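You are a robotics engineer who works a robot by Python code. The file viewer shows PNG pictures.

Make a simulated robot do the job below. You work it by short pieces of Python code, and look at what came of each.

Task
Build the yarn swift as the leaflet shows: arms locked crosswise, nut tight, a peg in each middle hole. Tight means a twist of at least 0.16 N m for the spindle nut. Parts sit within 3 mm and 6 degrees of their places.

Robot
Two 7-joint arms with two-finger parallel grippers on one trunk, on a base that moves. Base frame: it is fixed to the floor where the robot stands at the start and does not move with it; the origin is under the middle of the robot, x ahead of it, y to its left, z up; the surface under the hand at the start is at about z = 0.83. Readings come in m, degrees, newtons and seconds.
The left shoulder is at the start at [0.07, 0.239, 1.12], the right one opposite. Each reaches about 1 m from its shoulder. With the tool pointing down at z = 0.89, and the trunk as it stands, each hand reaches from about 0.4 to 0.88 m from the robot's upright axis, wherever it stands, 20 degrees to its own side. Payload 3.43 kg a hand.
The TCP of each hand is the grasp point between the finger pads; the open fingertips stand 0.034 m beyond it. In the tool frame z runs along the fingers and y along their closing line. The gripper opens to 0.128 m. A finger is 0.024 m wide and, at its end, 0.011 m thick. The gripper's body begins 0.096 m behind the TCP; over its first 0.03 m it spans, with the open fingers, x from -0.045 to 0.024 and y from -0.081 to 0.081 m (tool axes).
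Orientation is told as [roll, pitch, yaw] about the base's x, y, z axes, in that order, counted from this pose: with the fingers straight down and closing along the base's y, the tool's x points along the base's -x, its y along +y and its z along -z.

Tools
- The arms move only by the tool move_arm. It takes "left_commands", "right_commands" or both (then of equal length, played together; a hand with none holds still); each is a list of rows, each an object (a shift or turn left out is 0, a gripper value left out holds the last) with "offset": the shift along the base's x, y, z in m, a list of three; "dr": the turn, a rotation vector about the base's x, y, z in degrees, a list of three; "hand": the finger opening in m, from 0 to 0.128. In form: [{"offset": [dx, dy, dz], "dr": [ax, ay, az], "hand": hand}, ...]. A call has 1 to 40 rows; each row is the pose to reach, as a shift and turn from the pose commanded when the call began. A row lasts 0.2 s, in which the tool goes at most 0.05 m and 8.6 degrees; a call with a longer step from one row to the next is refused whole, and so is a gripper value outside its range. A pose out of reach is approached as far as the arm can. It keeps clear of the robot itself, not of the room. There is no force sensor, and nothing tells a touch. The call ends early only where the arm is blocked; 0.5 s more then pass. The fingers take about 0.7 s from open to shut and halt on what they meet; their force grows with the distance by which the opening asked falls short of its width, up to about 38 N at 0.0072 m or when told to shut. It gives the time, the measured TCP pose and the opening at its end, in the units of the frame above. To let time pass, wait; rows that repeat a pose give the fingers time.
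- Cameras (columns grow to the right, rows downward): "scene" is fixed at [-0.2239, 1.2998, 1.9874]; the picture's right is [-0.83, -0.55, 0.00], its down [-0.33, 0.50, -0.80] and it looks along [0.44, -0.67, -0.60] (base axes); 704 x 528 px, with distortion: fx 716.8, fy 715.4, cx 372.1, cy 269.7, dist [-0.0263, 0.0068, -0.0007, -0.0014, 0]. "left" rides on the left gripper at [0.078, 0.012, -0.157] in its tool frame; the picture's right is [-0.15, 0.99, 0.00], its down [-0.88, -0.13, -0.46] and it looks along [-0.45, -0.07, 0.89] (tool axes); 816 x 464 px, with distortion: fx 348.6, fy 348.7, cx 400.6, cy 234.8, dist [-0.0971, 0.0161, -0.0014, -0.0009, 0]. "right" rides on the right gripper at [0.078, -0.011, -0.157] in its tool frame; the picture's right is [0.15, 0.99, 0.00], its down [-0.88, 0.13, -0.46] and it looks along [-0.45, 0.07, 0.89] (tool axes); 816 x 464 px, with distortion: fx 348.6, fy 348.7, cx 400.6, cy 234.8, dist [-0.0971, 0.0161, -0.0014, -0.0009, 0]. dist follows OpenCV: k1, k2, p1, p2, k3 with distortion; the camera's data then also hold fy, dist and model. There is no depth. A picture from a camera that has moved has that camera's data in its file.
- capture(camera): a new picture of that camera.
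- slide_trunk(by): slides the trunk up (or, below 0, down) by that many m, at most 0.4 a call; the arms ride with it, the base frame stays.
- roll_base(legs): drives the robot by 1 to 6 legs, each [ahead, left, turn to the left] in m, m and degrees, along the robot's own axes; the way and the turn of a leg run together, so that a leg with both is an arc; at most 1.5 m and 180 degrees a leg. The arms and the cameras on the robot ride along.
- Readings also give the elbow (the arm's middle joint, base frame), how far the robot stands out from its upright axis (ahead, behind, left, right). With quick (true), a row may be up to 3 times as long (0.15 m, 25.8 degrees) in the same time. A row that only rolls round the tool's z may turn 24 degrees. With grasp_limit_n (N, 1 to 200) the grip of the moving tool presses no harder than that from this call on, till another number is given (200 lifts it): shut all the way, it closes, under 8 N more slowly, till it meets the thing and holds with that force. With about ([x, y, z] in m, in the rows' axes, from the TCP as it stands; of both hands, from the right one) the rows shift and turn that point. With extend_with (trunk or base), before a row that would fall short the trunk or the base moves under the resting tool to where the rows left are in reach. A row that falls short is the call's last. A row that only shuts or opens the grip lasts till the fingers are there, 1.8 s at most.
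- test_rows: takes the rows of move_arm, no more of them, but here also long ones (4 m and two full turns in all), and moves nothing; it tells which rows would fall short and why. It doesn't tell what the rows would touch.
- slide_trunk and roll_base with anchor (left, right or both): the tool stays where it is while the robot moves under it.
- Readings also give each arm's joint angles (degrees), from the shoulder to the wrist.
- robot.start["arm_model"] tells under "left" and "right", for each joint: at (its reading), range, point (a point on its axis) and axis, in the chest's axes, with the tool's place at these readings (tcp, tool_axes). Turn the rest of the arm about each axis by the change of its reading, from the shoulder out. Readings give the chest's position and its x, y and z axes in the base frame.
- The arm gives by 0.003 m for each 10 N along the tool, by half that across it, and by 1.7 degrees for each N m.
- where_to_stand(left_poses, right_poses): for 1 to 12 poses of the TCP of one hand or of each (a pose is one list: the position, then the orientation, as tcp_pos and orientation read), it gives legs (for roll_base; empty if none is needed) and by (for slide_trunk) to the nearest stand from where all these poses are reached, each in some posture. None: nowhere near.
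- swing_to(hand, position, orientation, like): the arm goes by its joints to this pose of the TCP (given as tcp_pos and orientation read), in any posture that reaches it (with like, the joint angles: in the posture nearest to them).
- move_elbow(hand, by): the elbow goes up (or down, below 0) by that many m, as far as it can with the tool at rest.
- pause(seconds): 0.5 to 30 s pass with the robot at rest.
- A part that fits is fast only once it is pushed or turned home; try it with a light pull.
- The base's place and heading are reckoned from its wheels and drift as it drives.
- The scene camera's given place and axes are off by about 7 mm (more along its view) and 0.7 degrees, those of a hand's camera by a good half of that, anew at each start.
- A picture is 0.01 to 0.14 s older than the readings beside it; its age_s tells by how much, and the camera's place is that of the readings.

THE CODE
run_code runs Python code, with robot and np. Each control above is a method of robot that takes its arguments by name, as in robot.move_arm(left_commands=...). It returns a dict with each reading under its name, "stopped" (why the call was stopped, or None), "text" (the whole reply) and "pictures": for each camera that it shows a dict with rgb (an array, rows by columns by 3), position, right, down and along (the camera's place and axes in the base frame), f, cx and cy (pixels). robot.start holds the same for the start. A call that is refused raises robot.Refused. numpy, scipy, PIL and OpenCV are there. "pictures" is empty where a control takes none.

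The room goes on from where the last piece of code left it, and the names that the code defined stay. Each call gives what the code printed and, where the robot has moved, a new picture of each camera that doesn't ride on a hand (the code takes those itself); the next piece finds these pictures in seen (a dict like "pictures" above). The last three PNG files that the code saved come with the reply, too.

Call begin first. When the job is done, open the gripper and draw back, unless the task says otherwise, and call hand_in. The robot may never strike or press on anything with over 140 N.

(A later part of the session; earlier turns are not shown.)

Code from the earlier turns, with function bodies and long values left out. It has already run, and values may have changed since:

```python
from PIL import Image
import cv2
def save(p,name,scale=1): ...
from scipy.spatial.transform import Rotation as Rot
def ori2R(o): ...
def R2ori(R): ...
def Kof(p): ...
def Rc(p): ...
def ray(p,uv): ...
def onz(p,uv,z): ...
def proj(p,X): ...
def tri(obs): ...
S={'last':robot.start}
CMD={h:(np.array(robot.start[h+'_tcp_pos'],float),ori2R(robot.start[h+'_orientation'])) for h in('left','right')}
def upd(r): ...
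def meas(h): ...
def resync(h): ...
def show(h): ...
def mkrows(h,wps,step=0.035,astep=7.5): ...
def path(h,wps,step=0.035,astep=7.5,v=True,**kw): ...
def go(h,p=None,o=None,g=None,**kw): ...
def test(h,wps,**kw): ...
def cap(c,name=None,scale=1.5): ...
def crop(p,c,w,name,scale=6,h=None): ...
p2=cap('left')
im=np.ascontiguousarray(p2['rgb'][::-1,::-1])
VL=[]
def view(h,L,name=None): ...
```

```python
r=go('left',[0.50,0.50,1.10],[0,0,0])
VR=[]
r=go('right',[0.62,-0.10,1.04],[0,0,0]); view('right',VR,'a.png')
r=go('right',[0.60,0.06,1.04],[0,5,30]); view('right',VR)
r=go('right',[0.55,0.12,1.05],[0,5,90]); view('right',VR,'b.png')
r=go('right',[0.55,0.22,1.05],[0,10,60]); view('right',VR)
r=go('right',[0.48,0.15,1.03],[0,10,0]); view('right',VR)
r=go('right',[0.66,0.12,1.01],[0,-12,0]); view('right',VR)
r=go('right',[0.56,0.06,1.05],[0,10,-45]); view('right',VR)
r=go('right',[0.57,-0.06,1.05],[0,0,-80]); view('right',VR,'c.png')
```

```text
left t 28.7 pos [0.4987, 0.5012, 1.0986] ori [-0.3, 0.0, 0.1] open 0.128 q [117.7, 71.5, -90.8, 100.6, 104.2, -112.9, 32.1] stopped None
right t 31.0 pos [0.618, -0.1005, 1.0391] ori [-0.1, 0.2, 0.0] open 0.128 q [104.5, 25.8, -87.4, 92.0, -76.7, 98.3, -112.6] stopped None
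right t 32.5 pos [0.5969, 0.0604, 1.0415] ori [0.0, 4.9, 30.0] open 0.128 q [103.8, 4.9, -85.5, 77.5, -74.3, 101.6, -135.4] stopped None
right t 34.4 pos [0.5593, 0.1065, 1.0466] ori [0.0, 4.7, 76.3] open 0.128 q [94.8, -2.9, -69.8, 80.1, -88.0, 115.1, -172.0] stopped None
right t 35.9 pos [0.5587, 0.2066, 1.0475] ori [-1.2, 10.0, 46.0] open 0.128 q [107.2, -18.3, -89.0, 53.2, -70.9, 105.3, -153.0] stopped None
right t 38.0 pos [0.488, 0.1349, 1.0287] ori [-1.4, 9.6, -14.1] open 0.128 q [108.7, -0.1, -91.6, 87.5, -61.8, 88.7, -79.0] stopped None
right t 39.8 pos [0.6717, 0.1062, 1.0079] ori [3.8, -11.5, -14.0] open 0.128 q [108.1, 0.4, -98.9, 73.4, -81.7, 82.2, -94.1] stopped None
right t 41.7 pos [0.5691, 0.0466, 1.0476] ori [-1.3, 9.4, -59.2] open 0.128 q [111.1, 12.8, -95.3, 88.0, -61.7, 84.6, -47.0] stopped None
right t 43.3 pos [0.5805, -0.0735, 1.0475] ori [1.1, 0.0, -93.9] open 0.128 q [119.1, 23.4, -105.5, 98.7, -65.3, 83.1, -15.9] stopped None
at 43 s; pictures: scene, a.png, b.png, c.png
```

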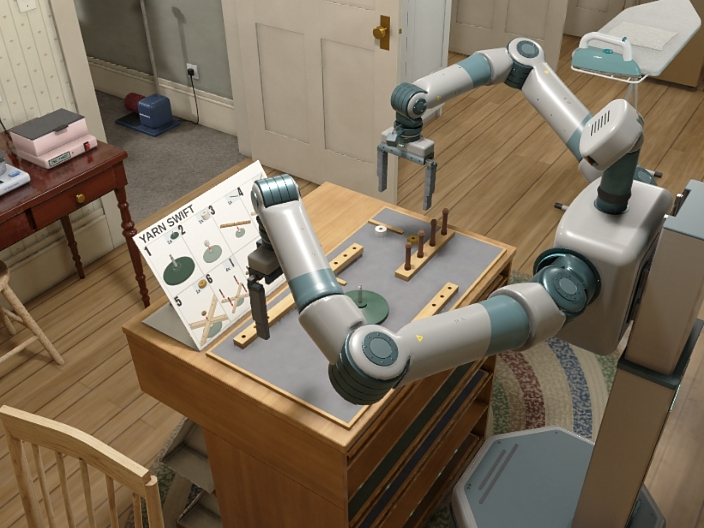

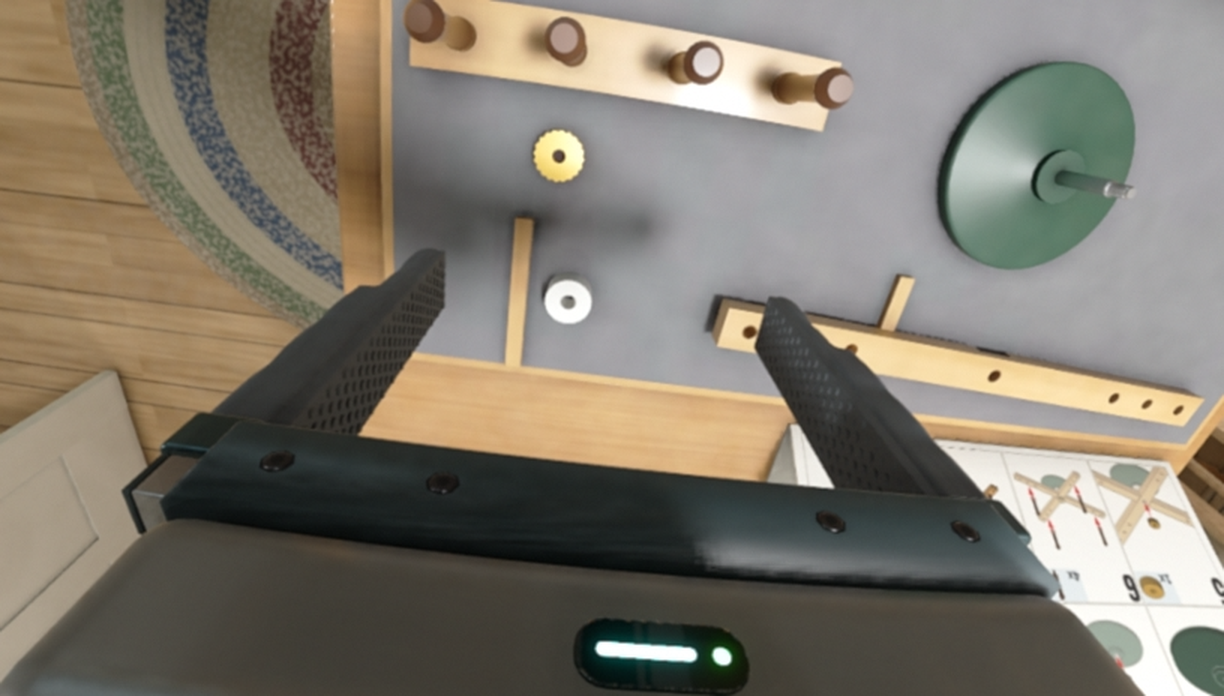

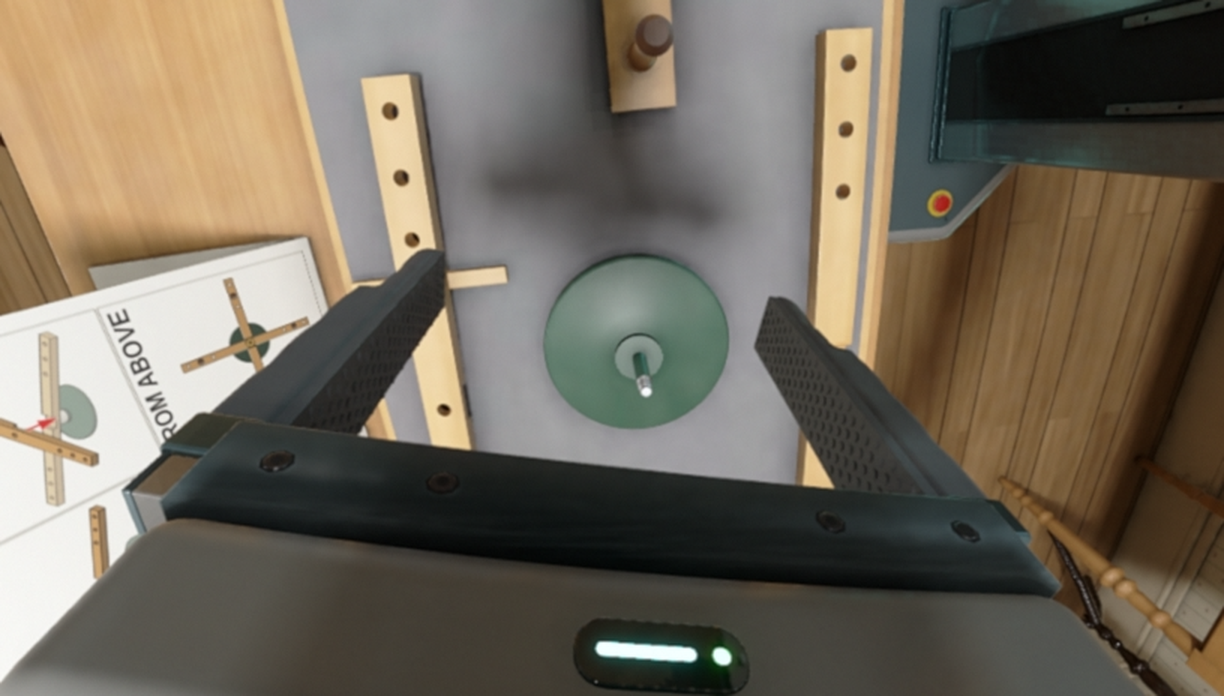

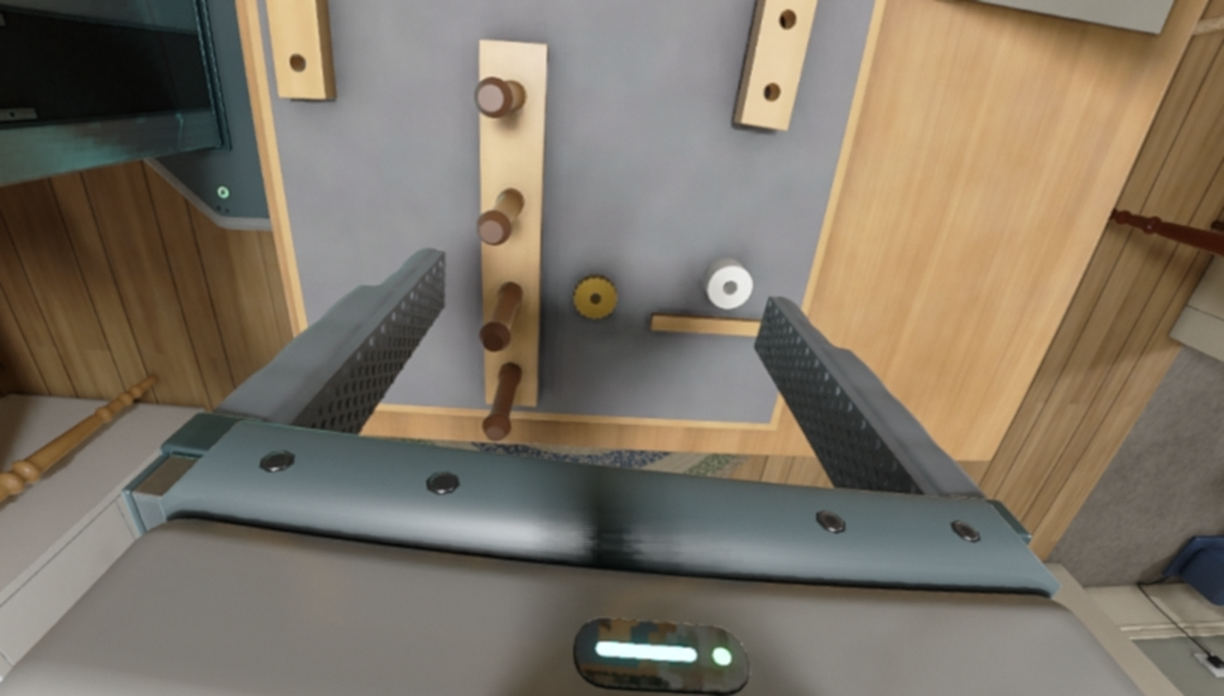

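```python
def path(h,wps,step=0.035,astep=7.5,v=True,chk=True,tol=(0.005,2.0),**kw):
    rows,end=mkrows(h,wps,step,astep)
    if chk:
        t=robot.test_rows(**{h+'_commands':rows})['text']
        if 'every row is in reach' not in t: raise RuntimeError(t)
    r=upd(robot.move_arm(**{h+'_commands':rows},**kw))
    p,R=meas(h); e=p-end[0]; ea=Rot.from_matrix(R@end[1].T).as_rotvec(degrees=True)
    if r['stopped']:
        print('STOPPED',r['stopped']); print(r['text']); resync(h); raise RuntimeError('stopped')
    CMD[h]=end
    if v: show(h); print('   err mm',np.round(e*1000,1),'deg',np.round(ea,2))
    if np.linalg.norm(e)>tol[0] or np.linalg.norm(ea)>tol[1]:
        print('OFF TARGET',r['text']); raise RuntimeError('off target')
    return r
resync('right')
print(VL[0]['position'],VL[0]['tp'],VL[0]['right'])
for p in VL[:3]+VR[:3]:
    print(p['tR'].T@(p['position']-p['tp']), Rot.from_matrix(p['tR'].T@Rc(p)).as_rotvec(degrees=True))
LM={}
for i,y in enumerate([0.010,0.050,0.090,0.221,0.351,0.391,0.431]): LM['A%d'%i]=np.array([0.388,y,0.85 if i!=3 else 0.842])
b0=np.array([0.6778,0.0115,0.8661]);b6=np.array([0.7008,0.4387,0.8477])
for i,t in enumerate([0,0.04,0.08,0.21,0.34,0.38,0.42]): LM['B%d'%i]=b0+(b6-b0)*t/0.42
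LM['nut']=np.array([0.5808,-0.1348,0.8531]);LM['sp']=np.array([0.6763,-0.1171,0.8588])
def findhole(p,X,rad=0.0045,search=9,uv=None):
    uv=proj(p,X) if uv is None else np.array(uv,float)
    d=(X-p['position'])@p['along']
    if d<0.05: return None
    rp=rad*p['f']/d
    H,W=p['rgb'].shape[:2]; w=int(rp*2+search)
    x0,y0=int(uv[0])-w,int(uv[1])-w
    if not(rp*1.6<uv[0]<W-rp*1.6 and rp*1.6<uv[1]<H-rp*1.6): return None
    big=cv2.copyMakeBorder(p['rgb'],60,60,60,60,cv2.BORDER_REPLICATE)
    g=big[y0+60:y0+60+2*w+1,x0+60:x0+60+2*w+1,0].astype(np.float32)
    k=6; G=cv2.resize(g,None,fx=k,fy=k,interpolation=cv2.INTER_CUBIC)
    best=None
    hi=np.percentile(g,85)
    for th in (0.78,):
        m=(G<hi*th).astype(np.uint8)
        cs,_=cv2.findContours(m,cv2.RETR_LIST,cv2.CHAIN_APPROX_NONE)
        for c in cs:
            if len(c)<20: continue
            a=cv2.contourArea(c)/k/k
            if not 0.35*np.pi*rp*rp<a<2.2*np.pi*rp*rp: continue
            (cx,cy),(ea,eb),an=cv2.fitEllipse(c)
            if abs(np.pi*ea*eb/4/k/k/a-1)>0.05 or max(ea,eb)/min(ea,eb)>2: continue
            q=np.array([(cx+.5)/k-.5+x0,(cy+.5)/k-.5+y0]); dd=np.linalg.norm(q-uv)
            if dd<search and (best is None or dd<best[0]): best=(dd,q,max(ea,eb)/k*d/p['f'])
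    return best
OBS=[]
for h,L in (('left',VL),('right',VR)):
    for i,p in enumerate(L):
        s=''
        for n,X in LM.items():
            b=findhole(p,X)
            if b: OBS.append((h,i,n,b[1])); s+=' %s(%.1f,%.1f)'%(n,b[0],b[2]*1000)
        print(h,i,s)
```

```text
[0.5404 0.231  1.1878] [0.6192 0.2201 1.0304] [ 0.1422  0.9898 -0.0007]
[ 0.0784  0.0112 -0.1576] [-20.0936 -23.2787  96.5311]
[ 0.0764  0.0105 -0.1564] [-20.0497 -23.3277  96.4223]
[ 0.0778  0.0123 -0.1572] [-20.1348 -23.3908  96.2034]
[ 0.0782 -0.0125 -0.1561] [-22.2827 -19.265   79.8638]
[ 0.0787 -0.011  -0.1555] [-22.4516 -19.1812  79.9512]
[ 0.0779 -0.011  -0.1577] [-22.3826 -19.1376  79.9566]
left 0  B0(2.4,10.8) B3(2.0,11.5) B6(6.6,10.9) nut(2.9,8.9) sp(2.7,10.7)
left 1  B0(4.0,10.6) B1(4.3,11.0) B2(4.4,10.8) B3(3.0,11.7) B4(2.8,10.6)
left 2  A0(5.3,10.5) A1(4.6,10.7) A2(3.6,10.6) A3(1.4,11.7)
left 3  A0(6.9,10.9) A1(6.0,10.8) A2(4.8,11.0) A3(0.8,12.1) A4(6.8,11.8) nut(3.6,8.8)
left 4  A0(5.6,10.3) A1(5.1,10.3) A2(5.0,10.6) A3(5.1,11.6) B1(1.9,10.4) B2(2.1,10.5) nut(0.9,8.2)
left 5  B0(2.8,11.4) B1(3.3,11.5) B2(3.3,11.0) B3(3.2,11.7) B4(7.2,11.4) B5(8.9,11.5) sp(3.2,11.4)
left 6  A3(7.7,12.3) A4(6.8,11.2) B3(5.3,12.1) B5(3.1,10.5) B6(3.3,10.6)
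left 7  A0(3.1,11.1) A1(2.0,11.3) A2(0.7,11.4) B0(4.9,10.5) B1(5.2,10.7) B2(5.7,10.7) B3(7.3,11.4) nut(3.3,8.6)
left 8  A2(2.3,11.1) A3(2.9,12.3)
right 0  B3(3.9,10.9) B4(3.8,9.9) B5(3.7,9.6) B6(3.5,9.8) nut(0.9,8.6) sp(2.4,10.0)
right 1  A3(2.1,11.4) A4(1.7,10.3) A5(1.7,10.0) A6(1.5,10.0) B0(3.0,10.1) B1(2.7,10.4) B2(2.6,9.9) B3(2.9,10.7) nut(2.4,8.7) sp(2.3,10.3)
right 2  A0(3.9,10.8) A1(3.3,10.6) A2(2.9,10.6) B0(1.1,10.7) B1(1.8,10.6) B2(2.2,10.2) B3(2.4,10.8)
right 3  A3(4.7,11.3) A4(4.2,10.3) A5(4.1,10.1) A6(4.0,10.2) B0(3.4,10.4) B1(3.5,10.6) B2(3.8,10.3) B3(4.4,11.0)
right 4  A0(1.8,10.6) A1(1.6,10.6) A2(1.4,11.0) A3(1.4,11.3) A4(0.9,10.3) A5(0.8,10.1) A6(0.9,10.1)
right 5  B1(1.7,11.4) B3(2.4,11.5) B4(2.6,10.9) B5(2.4,10.8) B6(2.1,11.0) nut(4.7,9.5) sp(2.8,10.5)
right 6  A0(0.6,10.8) A1(0.8,10.7) A2(1.2,10.8) B0(3.4,10.3) B1(2.6,10.2) B3(1.7,10.8) B4(1.9,10.0)
right 7  A0(1.3,10.9) B0(3.4,10.8) B1(2.4,11.1) nut(4.0,8.2) sp(3.6,10.2)
at 43 s; pictures: none, as the robot has not moved
```

```python
from scipy.optimize import least_squares
for i in range(3):
    r=robot.capture(camera='right'); p=r['pictures']['right']; print(p['position'],p['along'],p['right'],list(r.keys()))
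r=upd(robot.pause(seconds=0.5)); show('right')
p=cap('right'); print(p['position'],p['along'],p['right'])
V={'left':VL,'right':VR}
def corr(p,m,e=None):
    q=dict(p); R=Rc(p); pos=np.array(p['position'])+R@m[:3]; R=R@Rot.from_rotvec(m[3:]).as_matrix()
    if e is not None:
        Re=Rot.from_rotvec(e[3:]).as_matrix(); pos=p['tp']+Re@(pos-p['tp'])+e[:3]; R=Re@R
    q['position']=pos;q['right'],q['down'],q['along']=R.T; return q
def BA(OBS,LM,sp=0.0005,sa=0.0015):
    names=sorted({o[2] for o in OBS}); views=sorted({o[:2] for o in OBS})
    def unpack(x):
        return {'left':x[:6],'right':x[6:12]},dict(zip(names,x[12:12+3*len(names)].reshape(-1,3))),dict(zip(views,x[12+3*len(names):].reshape(-1,6)))
    def f(x):
        M,P,E=unpack(x); res=[]
        for v in views:
            q=corr(V[v[0]][v[1]],M[v[0]],E[v]); oo=[o for o in OBS if o[:2]==v]
            res.append((proj(q,[P[o[2]] for o in oo]).reshape(-1,2)-np.array([o[3] for o in oo])).ravel()/0.25)
        for v in views: res.append(E[v]/np.array([sp]*3+[sa]*3))
        for h in M: res.append(M[h]/np.array([0.003]*3+[0.006]*3))
        return np.concatenate(res)
    x0=np.r_[np.zeros(12),np.concatenate([LM[n] for n in names]),np.zeros(6*len(views))]
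    s=least_squares(f,x0,x_scale=0.001,loss='soft_l1',f_scale=2)
    cov=np.linalg.inv(s.jac.T@s.jac)
    return unpack(s.x),s,np.sqrt(np.diag(cov))
(M,P,E),s,sd=BA(OBS,LM)
print('rms px',np.sqrt(np.mean(s.fun[:2*len(OBS)]**2))*0.25)
for h in M: print(h,M[h][:3]*1000,np.degrees(M[h][3:]))
print(sd[:12]*1000)
for n in P: print(n,P[n])
for v in E: print(v,np.round(E[v][:3]*1000,2),np.round(np.degrees(E[v][3:]),2))
```

```text
[0.5691 0.0057 1.2041] [ 0.0557 -0.4554 -0.8886] [0.9966 0.0803 0.0212] ['stopped', 'text', 'taken', 'pictures']
[0.5691 0.0057 1.2041] [ 0.0557 -0.4554 -0.8886] [0.9966 0.0803 0.0212] ['stopped', 'text', 'taken', 'pictures']
[0.5691 0.0057 1.2041] [ 0.0557 -0.4554 -0.8886] [0.9966 0.0803 0.0212] ['stopped', 'text', 'taken', 'pictures']
right t 43.8 pos [0.5805, -0.0735, 1.0477] ori [1.1, -0.1, -93.8] open 0.128 q [119.1, 23.4, -105.4, 98.6, -65.3, 83.1, -16.0] stopped None
[0.5689 0.0059 1.2042] [ 0.0565 -0.4562 -0.8881] [0.9965 0.0821 0.0212]
rms px 0.07211911710771063
left [-0.4578  0.0755  6.1532] [-0.0348 -0.4326 -0.0373]
right [-2.5183  4.2078 -5.055 ] [-0.0317  0.1528  0.4095]
[0.651  0.7901 0.9966 1.6252 1.6249 1.3909 0.5145 0.7497 1.0066 1.6534
 1.309  1.4262]
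A0 [0.3908 0.0097 0.8599]
A1 [0.3909 0.0497 0.8601]
A2 [0.391  0.0896 0.86  ]
A3 [0.3911 0.2195 0.8507]
A4 [0.3916 0.3492 0.8598]
A5 [0.3917 0.3888 0.8602]
A6 [0.392  0.4285 0.8603]
B0 [0.678  0.012  0.8707]
B1 [0.6801 0.0519 0.8697]
B2 [0.6822 0.0918 0.8686]
B3 [0.6891 0.2215 0.8651]
B4 [0.6961 0.3514 0.8617]
B5 [0.6983 0.3915 0.8607]
B6 [0.7004 0.4315 0.8595]
nut [ 0.5822 -0.1342  0.8561]
sp [ 0.6771 -0.1169  0.8623]
('left', 0) [1.04 0.55 0.07] [ 0.03 -0.05  0.02]
('left', 1) [-0.7   0.34  0.44] [-0.    0.03 -0.01]
('left', 2) [-0.07  0.05 -0.18] [ 0.02 -0.01 -0.02]
('left', 3) [-0.38  0.28 -0.19] [ 0.03  0.03 -0.04]
('left', 4) [ 0.95 -0.49 -0.26] [-0.02 -0.08  0.04]
('left', 5) [-0.07 -0.88 -1.  ] [-0.01  0.01 -0.05]
('left', 6) [-0.67 -0.42 -0.12] [-0.04  0.05 -0.02]
('left', 7) [-0.43  0.17  0.49] [-0.    0.04  0.02]
('left', 8) [-0.96 -0.25  0.24] [-0.02  0.11  0.04]
('right', 0) [0.21 0.55 0.24] [ 0.08 -0.03 -0.06]
('right', 1) [ 0.11 -0.29  0.58] [-0.06 -0.02  0.01]
('right', 2) [ 0.08 -0.12 -0.56] [-0.01 -0.01 -0.02]
('right', 3) [ 1.85 -0.29 -0.33] [-0.04 -0.15 -0.06]
('right', 4) [-0.66  0.23  0.92] [0.06 0.09 0.03]
('right', 5) [0.33 0.08 0.04] [ 0.02 -0.03  0.01]
('right', 6) [ 0.32  0.52 -0.25] [ 0.06 -0.06  0.07]
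('right', 7) [-0.05 -0.13 -0.12] [-0.02  0.01  0.02]
at 44 s; pictures: scene
```

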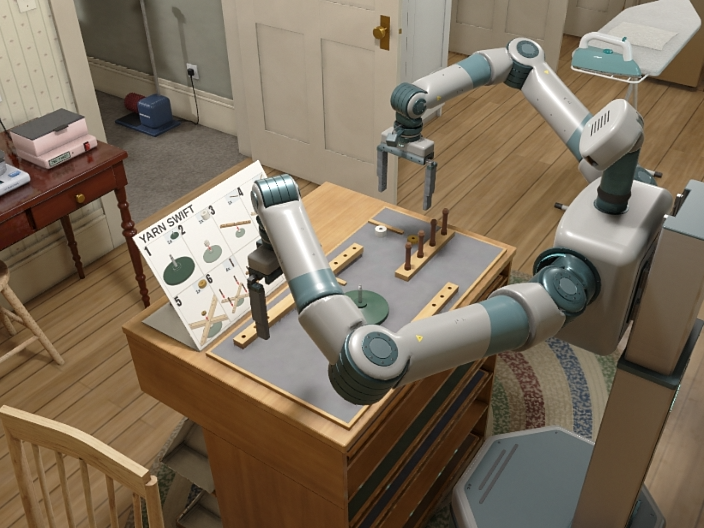

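```python
CV={v:corr(V[v[0]][v[1]],M[v[0]],E[v]) for v in E}
def tile(items,name,w=80,scale=5,cols=4,marks=None):
    ims=[]
    for p,X,lab in items:
        c=proj(p,X) if len(X)==3 else np.array(X,float)
        x0=int(round(c[0]-w/2));y0=int(round(c[1]-w/2))
        im=np.array(Image.fromarray(p['rgb']).crop((x0,y0,x0+w,y0+w)).resize((w*scale,w*scale),Image.BICUBIC))
        if marks is not None:
            for q in proj(p,marks).reshape(-1,2):
                u=((q-[x0,y0]+.5)*scale-.5)
                if np.all(np.abs(u)<5000): cv2.circle(im,(int(round(u[0])),int(round(u[1]))),1,(255,0,0),-1)
        cv2.putText(im,'%s %d,%d'%(lab,x0,y0),(3,14),cv2.FONT_HERSHEY_SIMPLEX,0.5,(255,255,0),1)
        ims.append(im)
    while len(ims)%cols: ims.append(np.zeros_like(ims[0]))
    Image.fromarray(np.vstack([np.hstack(ims[i:i+cols]) for i in range(0,len(ims),cols)])).save(name)
def circ(c,r,n=24,R=np.eye(3)):
    t=np.linspace(0,2*np.pi,n,endpoint=False); return np.array(c)+np.c_[r*np.cos(t),r*np.sin(t),0*t]@R.T
def vis(p,X,m=10):
    u=proj(p,X); return m<u[0]<816-m and m<u[1]<310 and (np.array(X)-p['position'])@p['along']>0.05
X=[0.537,0.192,0.895]
tile([(CV[v],X,str(v)) for v in CV if vis(CV[v],X)][:12],'a.png')
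X=[0.52,-0.004,0.895]
tile([(CV[v],X,str(v)) for v in CV if vis(CV[v],X)][:12],'b.png',w=130,scale=3)
```

```text
at 44 s; pictures: a.png, b.png
```

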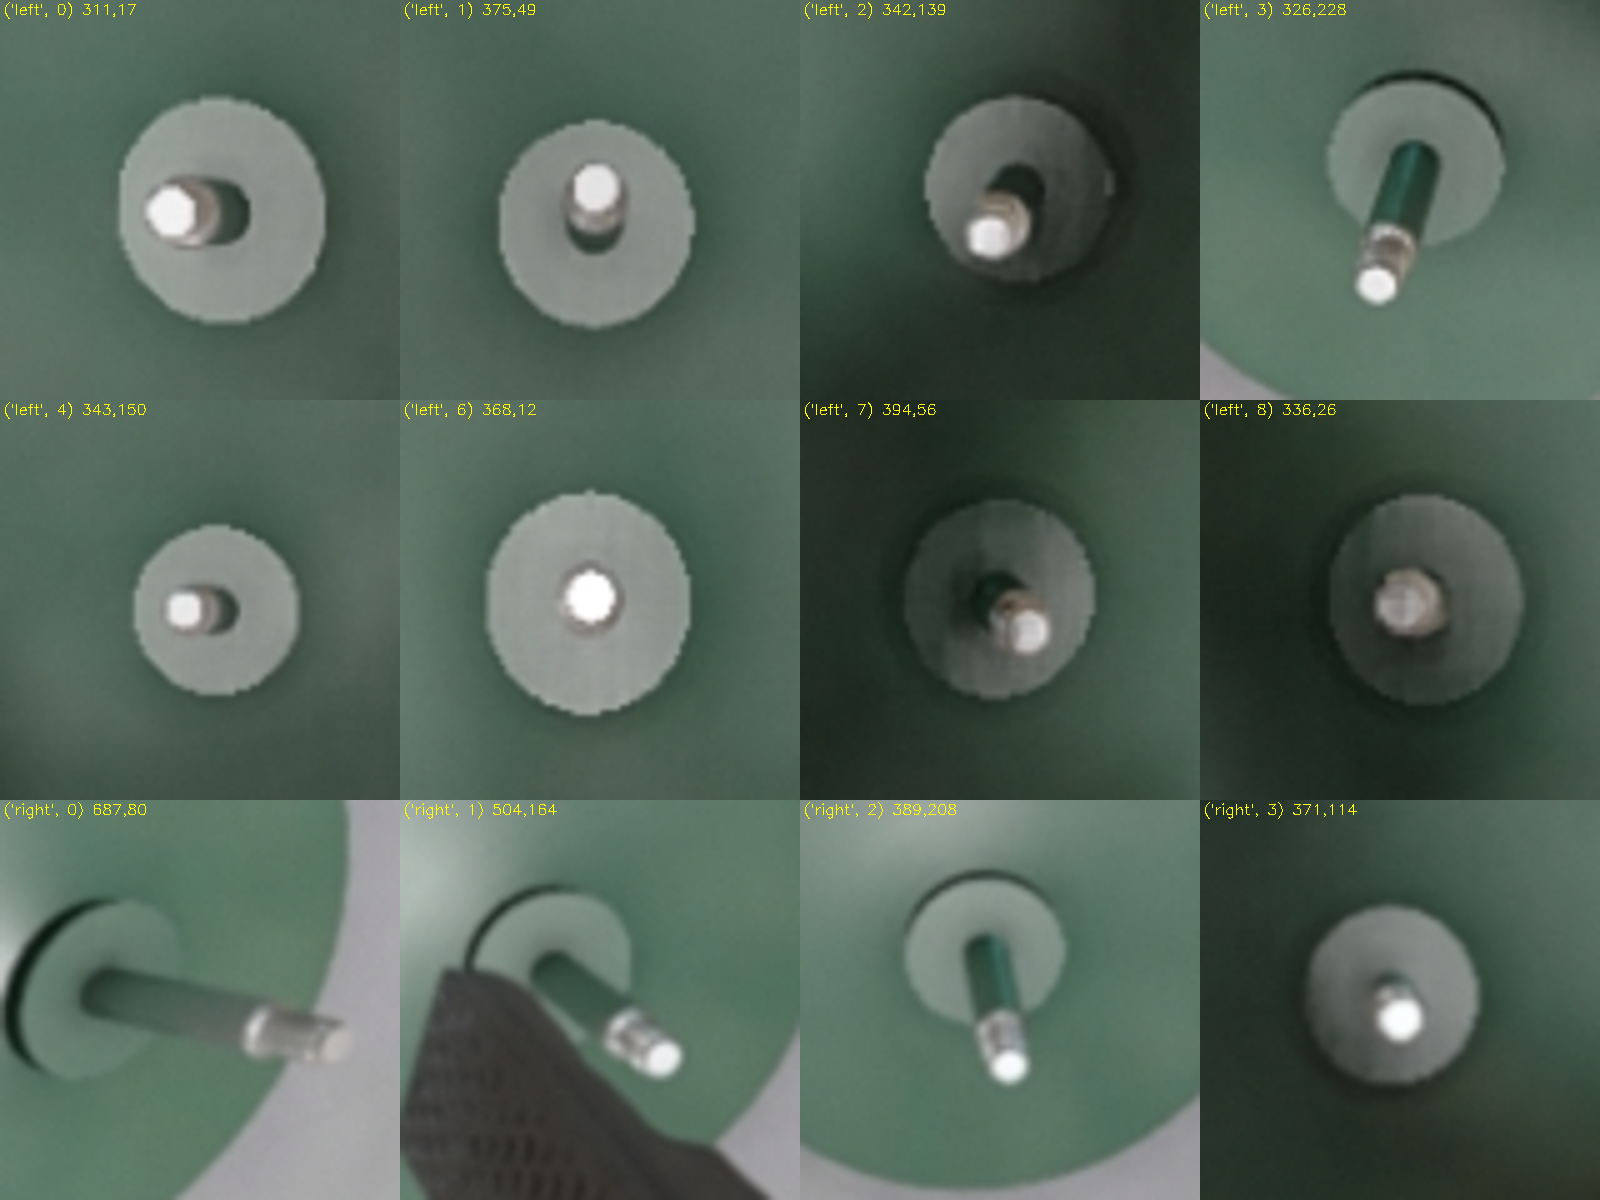

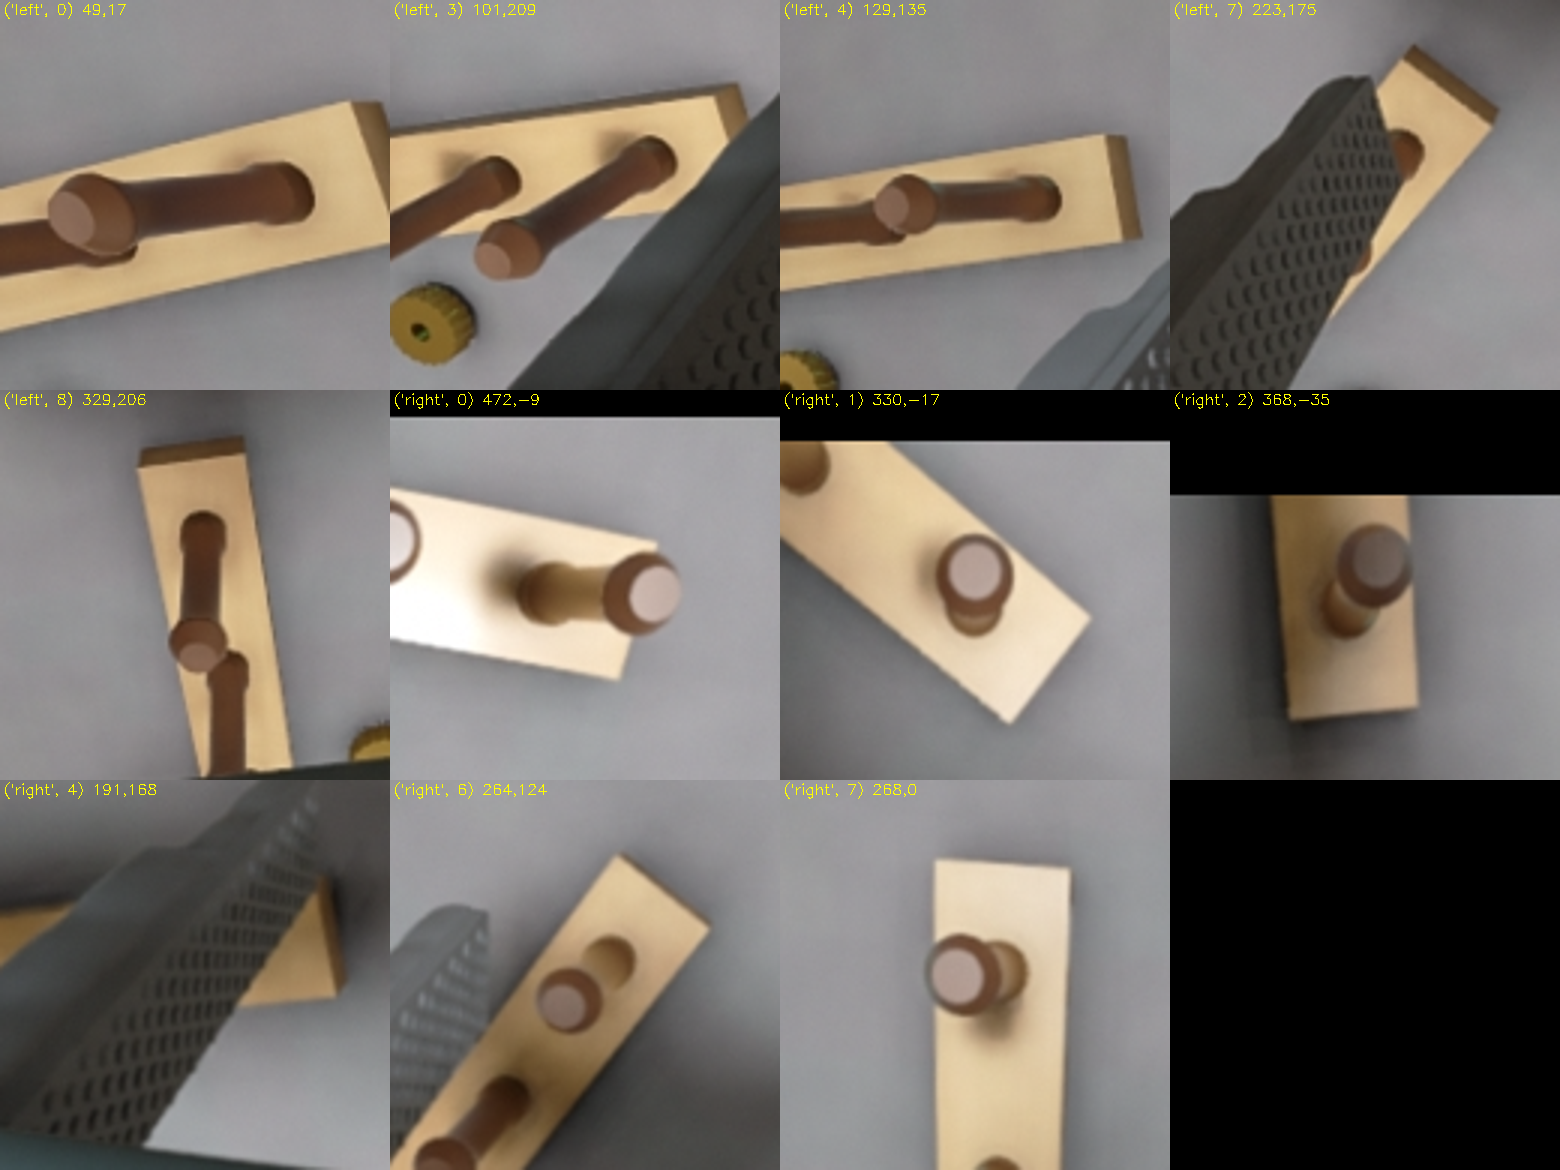

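```python
def T(x0,y0,u,v,scale=5,W=400): return np.array([x0+((u%W)+.5)/scale-.5,y0+((v%W)+.5)/scale-.5])
Lf=lambda i:CV[('left',i)]; Rt=lambda i:CV[('right',i)]
top,e=tri([(Lf(0),T(311,17,171,211)),(Lf(1),T(375,49,596,187)),(Lf(2),T(342,139,988,237)),(Lf(3),T(326,228,1377,285)),(Lf(4),T(343,150,183,609)),(Lf(6),T(368,12,591,596)),(Lf(7),T(394,56,1028,631)),(Rt(0),T(687,80,337,1042)),(Rt(1),T(504,164,662,1058)),(Rt(2),T(389,208,1009,1067)),(Rt(3),T(371,114,1401,1019))]); print('top',top,e)
col,e=tri([(Lf(0),T(311,17,222,211)),(Lf(1),T(375,49,597,224)),(Lf(2),T(342,139,1018,189)),(Lf(3),T(326,228,1415,162)),(Lf(4),T(343,150,217,610)),(Lf(6),T(368,12,588,603)),(Rt(2),T(389,208,985,952)),(Rt(3),T(371,114,1392,994))]); print('collar',col,e)
print('shoulder',tri([(Rt(0),T(687,80,263,1030)),(Rt(1),T(504,164,628,1030)),(Lf(3),T(326,228,1392,243)),(Rt(2),T(389,208,1001,1030))]))
T3=lambda *a:T(*a,scale=3,W=390)
pt,e=tri([(Lf(0),T3(49,17,72,215)),(Lf(3),T3(101,209,494,260)),(Lf(4),T3(129,135,892,208)),(Lf(8),T3(329,206,197,657)),(Rt(0),T3(472,-9,655,592)),(Rt(1),T3(330,-17,974,571)),(Rt(6),T3(264,124,564,1007)),(Rt(7),T3(268,0,957,976))]); print('peg top',pt,e)
print('rack corner top',tri([(Lf(0),T3(49,17,350,101)),(Lf(3),T3(101,209,714,97)),(Lf(4),T3(129,135,1105,135)),(Lf(8),T3(329,206,138,467)),(Rt(0),T3(472,-9,657,543)),(Rt(7),T3(268,0,935,859))]))
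print('rack corner bottom',tri([(Lf(0),T3(49,17,381,102)),(Lf(3),T3(101,209,738,83)),(Lf(4),T3(129,135,1126,136)),(Lf(8),T3(329,206,141,449)),(Lf(7),T3(223,175,1414,44))]))
X=P['sp']-[0,0,0.008]; a=[(CV[v],X,str(v)) for v in CV if vis(CV[v],X)]
X=P['nut']-[0,0,0.005]; b=[(CV[v],X,str(v)) for v in CV if vis(CV[v],X)]
tile(a[:6]+b[:6],'a.png',w=66,scale=6,marks=np.r_[circ(P['sp'],0.015),circ(P['sp'],0.0055),circ(P['nut'],0.015),circ(P['nut'],0.004)])
```

```text
top [0.5385 0.1916 0.9255] [array([-0.2,  0.3]), array([-0. ,  0.1]), array([0.3, 0.1]), array([ 0.2, -0.3]), array([-0. ,  0.6]), array([0.2, 0.1]), array([-0.4, -0.1]), array([ 0.4, -0.1]), array([ 0.2, -0. ]), array([ 0.2, -0.2]), array([-0.3, -0. ])]
collar [0.5384 0.1916 0.871 ] [array([-0.2, -0. ]), array([-0.3, -0.1]), array([-0.3,  0.1]), array([ 0.4, -0.3]), array([-0.3,  0.2]), array([0.3, 0.3]), array([0.1, 0.1]), array([-0.3,  0.4])]
shoulder (array([0.5387, 0.1918, 0.9097]), [array([-0. , -0.8]), array([-0.2,  0.3]), array([0.1, 0.4]), array([-0. ,  0.1])])
peg top [ 0.5217 -0.0031  0.9377] [array([0.1, 1.1]), array([0.1, 0.2]), array([ 0.1, -0.6]), array([-0.4,  0.2]), array([-0.4,  0.1]), array([0.1, 0.1]), array([-0.3, -0.4]), array([ 0.4, -0.1])]
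rack corner top (array([0.5021, 0.0271, 0.8583]), [array([-0.1,  0.3]), array([ 0.2, -0.2]), array([-0.2, -0. ]), array([-0.3,  0.1]), array([ 0., -0.]), array([ 0.4, -0.1])])
rack corner bottom (array([0.5022, 0.0273, 0.8429]), [array([-0.1,  0.1]), array([ 0.1, -0. ]), array([-0.1,  0.1]), array([-0.1, -0.1]), array([-0.1, -0.1])])
at 44 s; pictures: a.png
```

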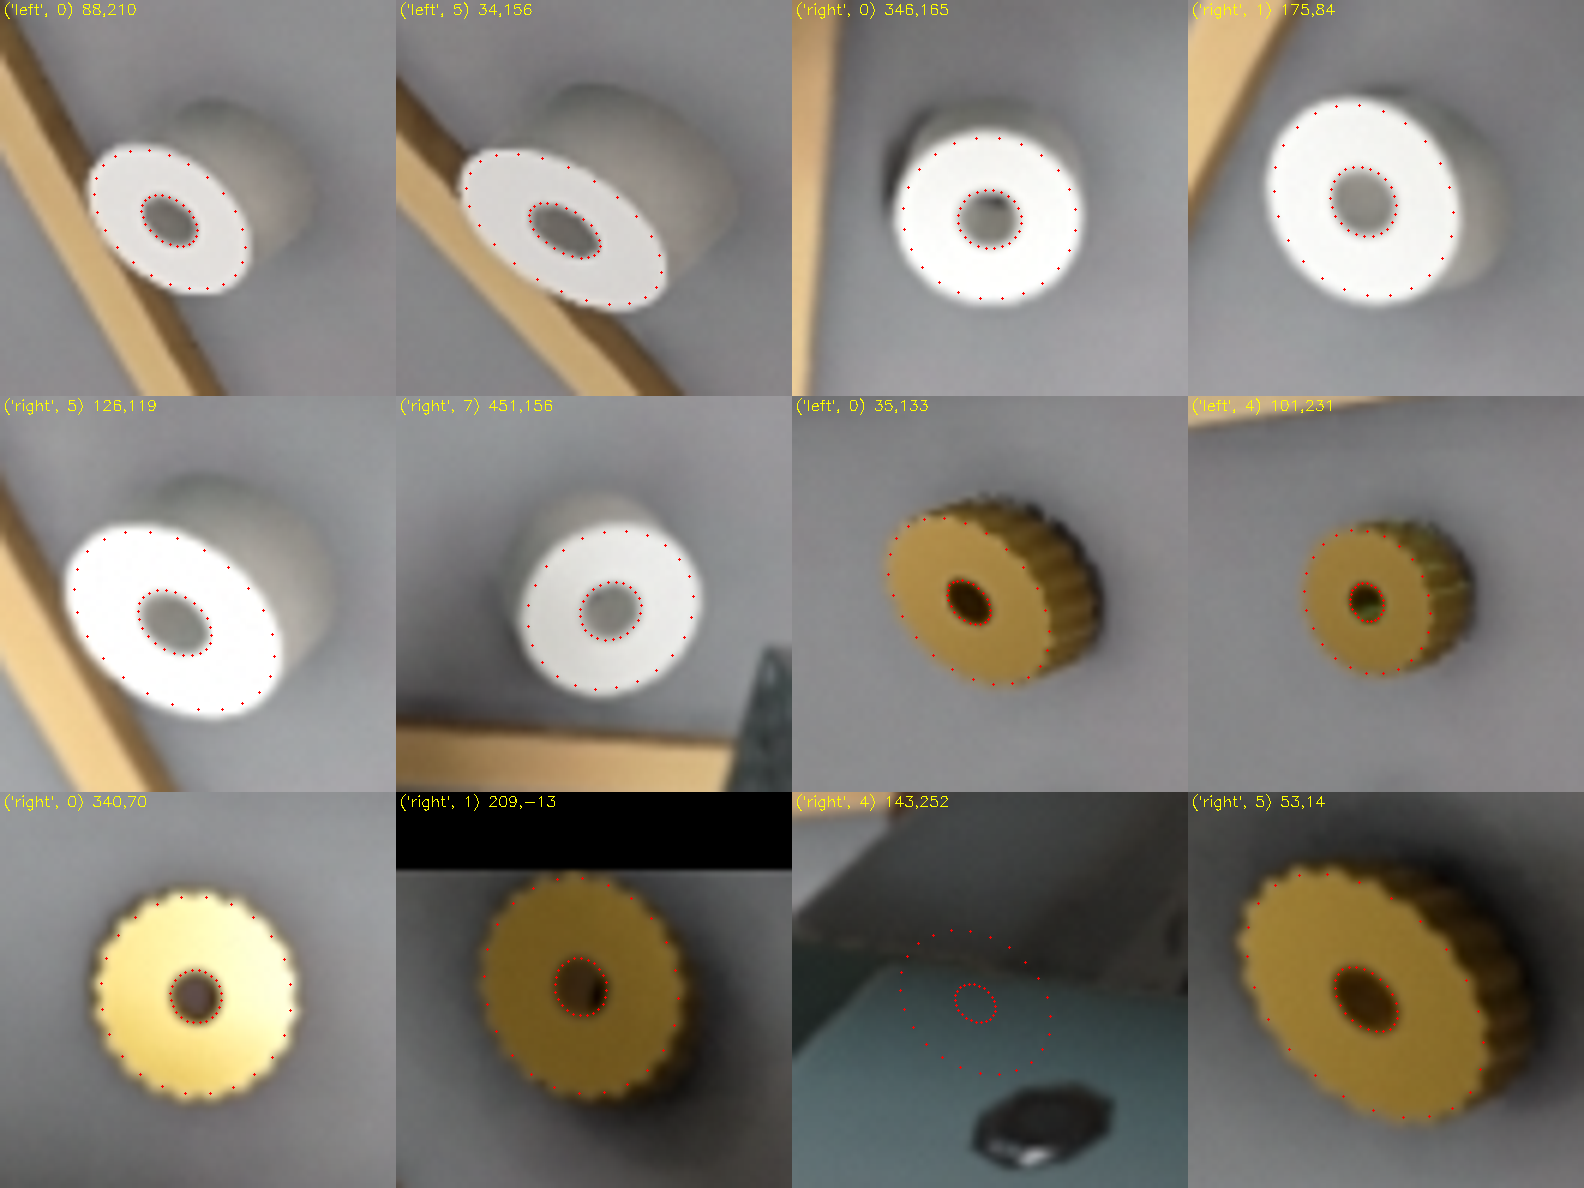

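```python
# camera in tool frame (mean of reported, plus fitted correction)
CT={}
for h in V:
    t=np.mean([p['tR'].T@(p['position']-p['tp']) for p in V[h]],0)
    Rm=Rot.from_matrix([p['tR'].T@Rc(p) for p in V[h]]).mean().as_matrix()
    print(h,t,Rm.T)
    t=np.array([0.078,0.012 if h=='left' else -0.011,-0.157])*0.5+t*0.5
    CT[h]=(t+Rm@M[h][:3],Rm@Rot.from_rotvec(M[h][3:]).as_matrix())
    print(CT[h][0])
def toolcam(h,p):
    q=dict(p); q['position']=CT[h][0]; q['right'],q['down'],q['along']=CT[h][1].T; return q
def look(h):
    p=cap(h); p['tp'],p['tR']=meas(h); q=corr(p,M[h]); q['h']=h; q['raw']=p
    # tool pose implied by the picture's own reading
    q['iR']=Rc(q)@CT[h][1].T; q['ip']=q['position']-q['iR']@CT[h][0]
    return q
r=go('right',[0.677,-0.117,0.99],[0,0,-90],0.128)
FT=[]
for g in (0.06,0.03,0.0):
    go('right',g=g); p=look('right'); o=S['last']['right_opening']
    FT.append((toolcam('right',p),o))
ims=[]
for q,o in FT:
    mk=np.array([[sx*0.012,sy*o/2,z] for sx in(-1,1) for sy in(-1,1) for z in (0.034,0.02,0)])
    tile([(q,[0,0,0.02],'o=%.4f'%o)],'t.png',w=170,scale=4,cols=1,marks=mk); ims.append(np.array(Image.open('t.png')))
Image.fromarray(np.hstack(ims)).save('a.png')
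```

```text
left [ 0.0771  0.0115 -0.1572] [[-0.1466  0.9892 -0.0005]
 [-0.8801 -0.1307 -0.4565]
 [-0.4517 -0.0665  0.8897]]
[ 0.0748  0.0109 -0.1517]
right [ 0.0782 -0.0117 -0.1563] [[ 0.1468  0.9892 -0.0001]
 [-0.8805  0.1306 -0.4557]
 [-0.4508  0.067   0.8901]]
[ 0.0763 -0.0136 -0.1631]
right t 45.1 pos [0.6754, -0.1159, 0.9899] ori [-0.2, 0.0, -90.0] open 0.128 q [110.8, 22.6, -108.1, 82.0, -69.6, 83.4, -34.8] stopped None
   err mm [-1.6  1.1 -0.1] deg [-0.   0.2 -0. ]
right t 45.8 pos [0.6762, -0.1161, 0.9906] ori [-0.3, -0.1, -90.0] open 0.0601 q [110.8, 22.5, -108.1, 81.8, -69.6, 83.6, -34.9] stopped None
   err mm [-0.8  0.9  0.6] deg [-0.1  0.3 -0. ]
right t 46.6 pos [0.6761, -0.1156, 0.9906] ori [-0.4, -0.1, -90.0] open 0.0298 q [110.8, 22.4, -108.1, 81.7, -69.5, 83.7, -34.9] stopped None
   err mm [-0.9  1.4  0.6] deg [-0.1  0.4 -0. ]
right t 47.2 pos [0.6767, -0.1152, 0.9911] ori [0.0, 0.0, -90.0] open 0.0 q [110.9, 22.6, -108.1, 82.1, -69.8, 83.3, -34.7] stopped None
   err mm [-0.3  1.8  1.1] deg [0. 0. 0.]
at 47 s; pictures: scene, t.png
```

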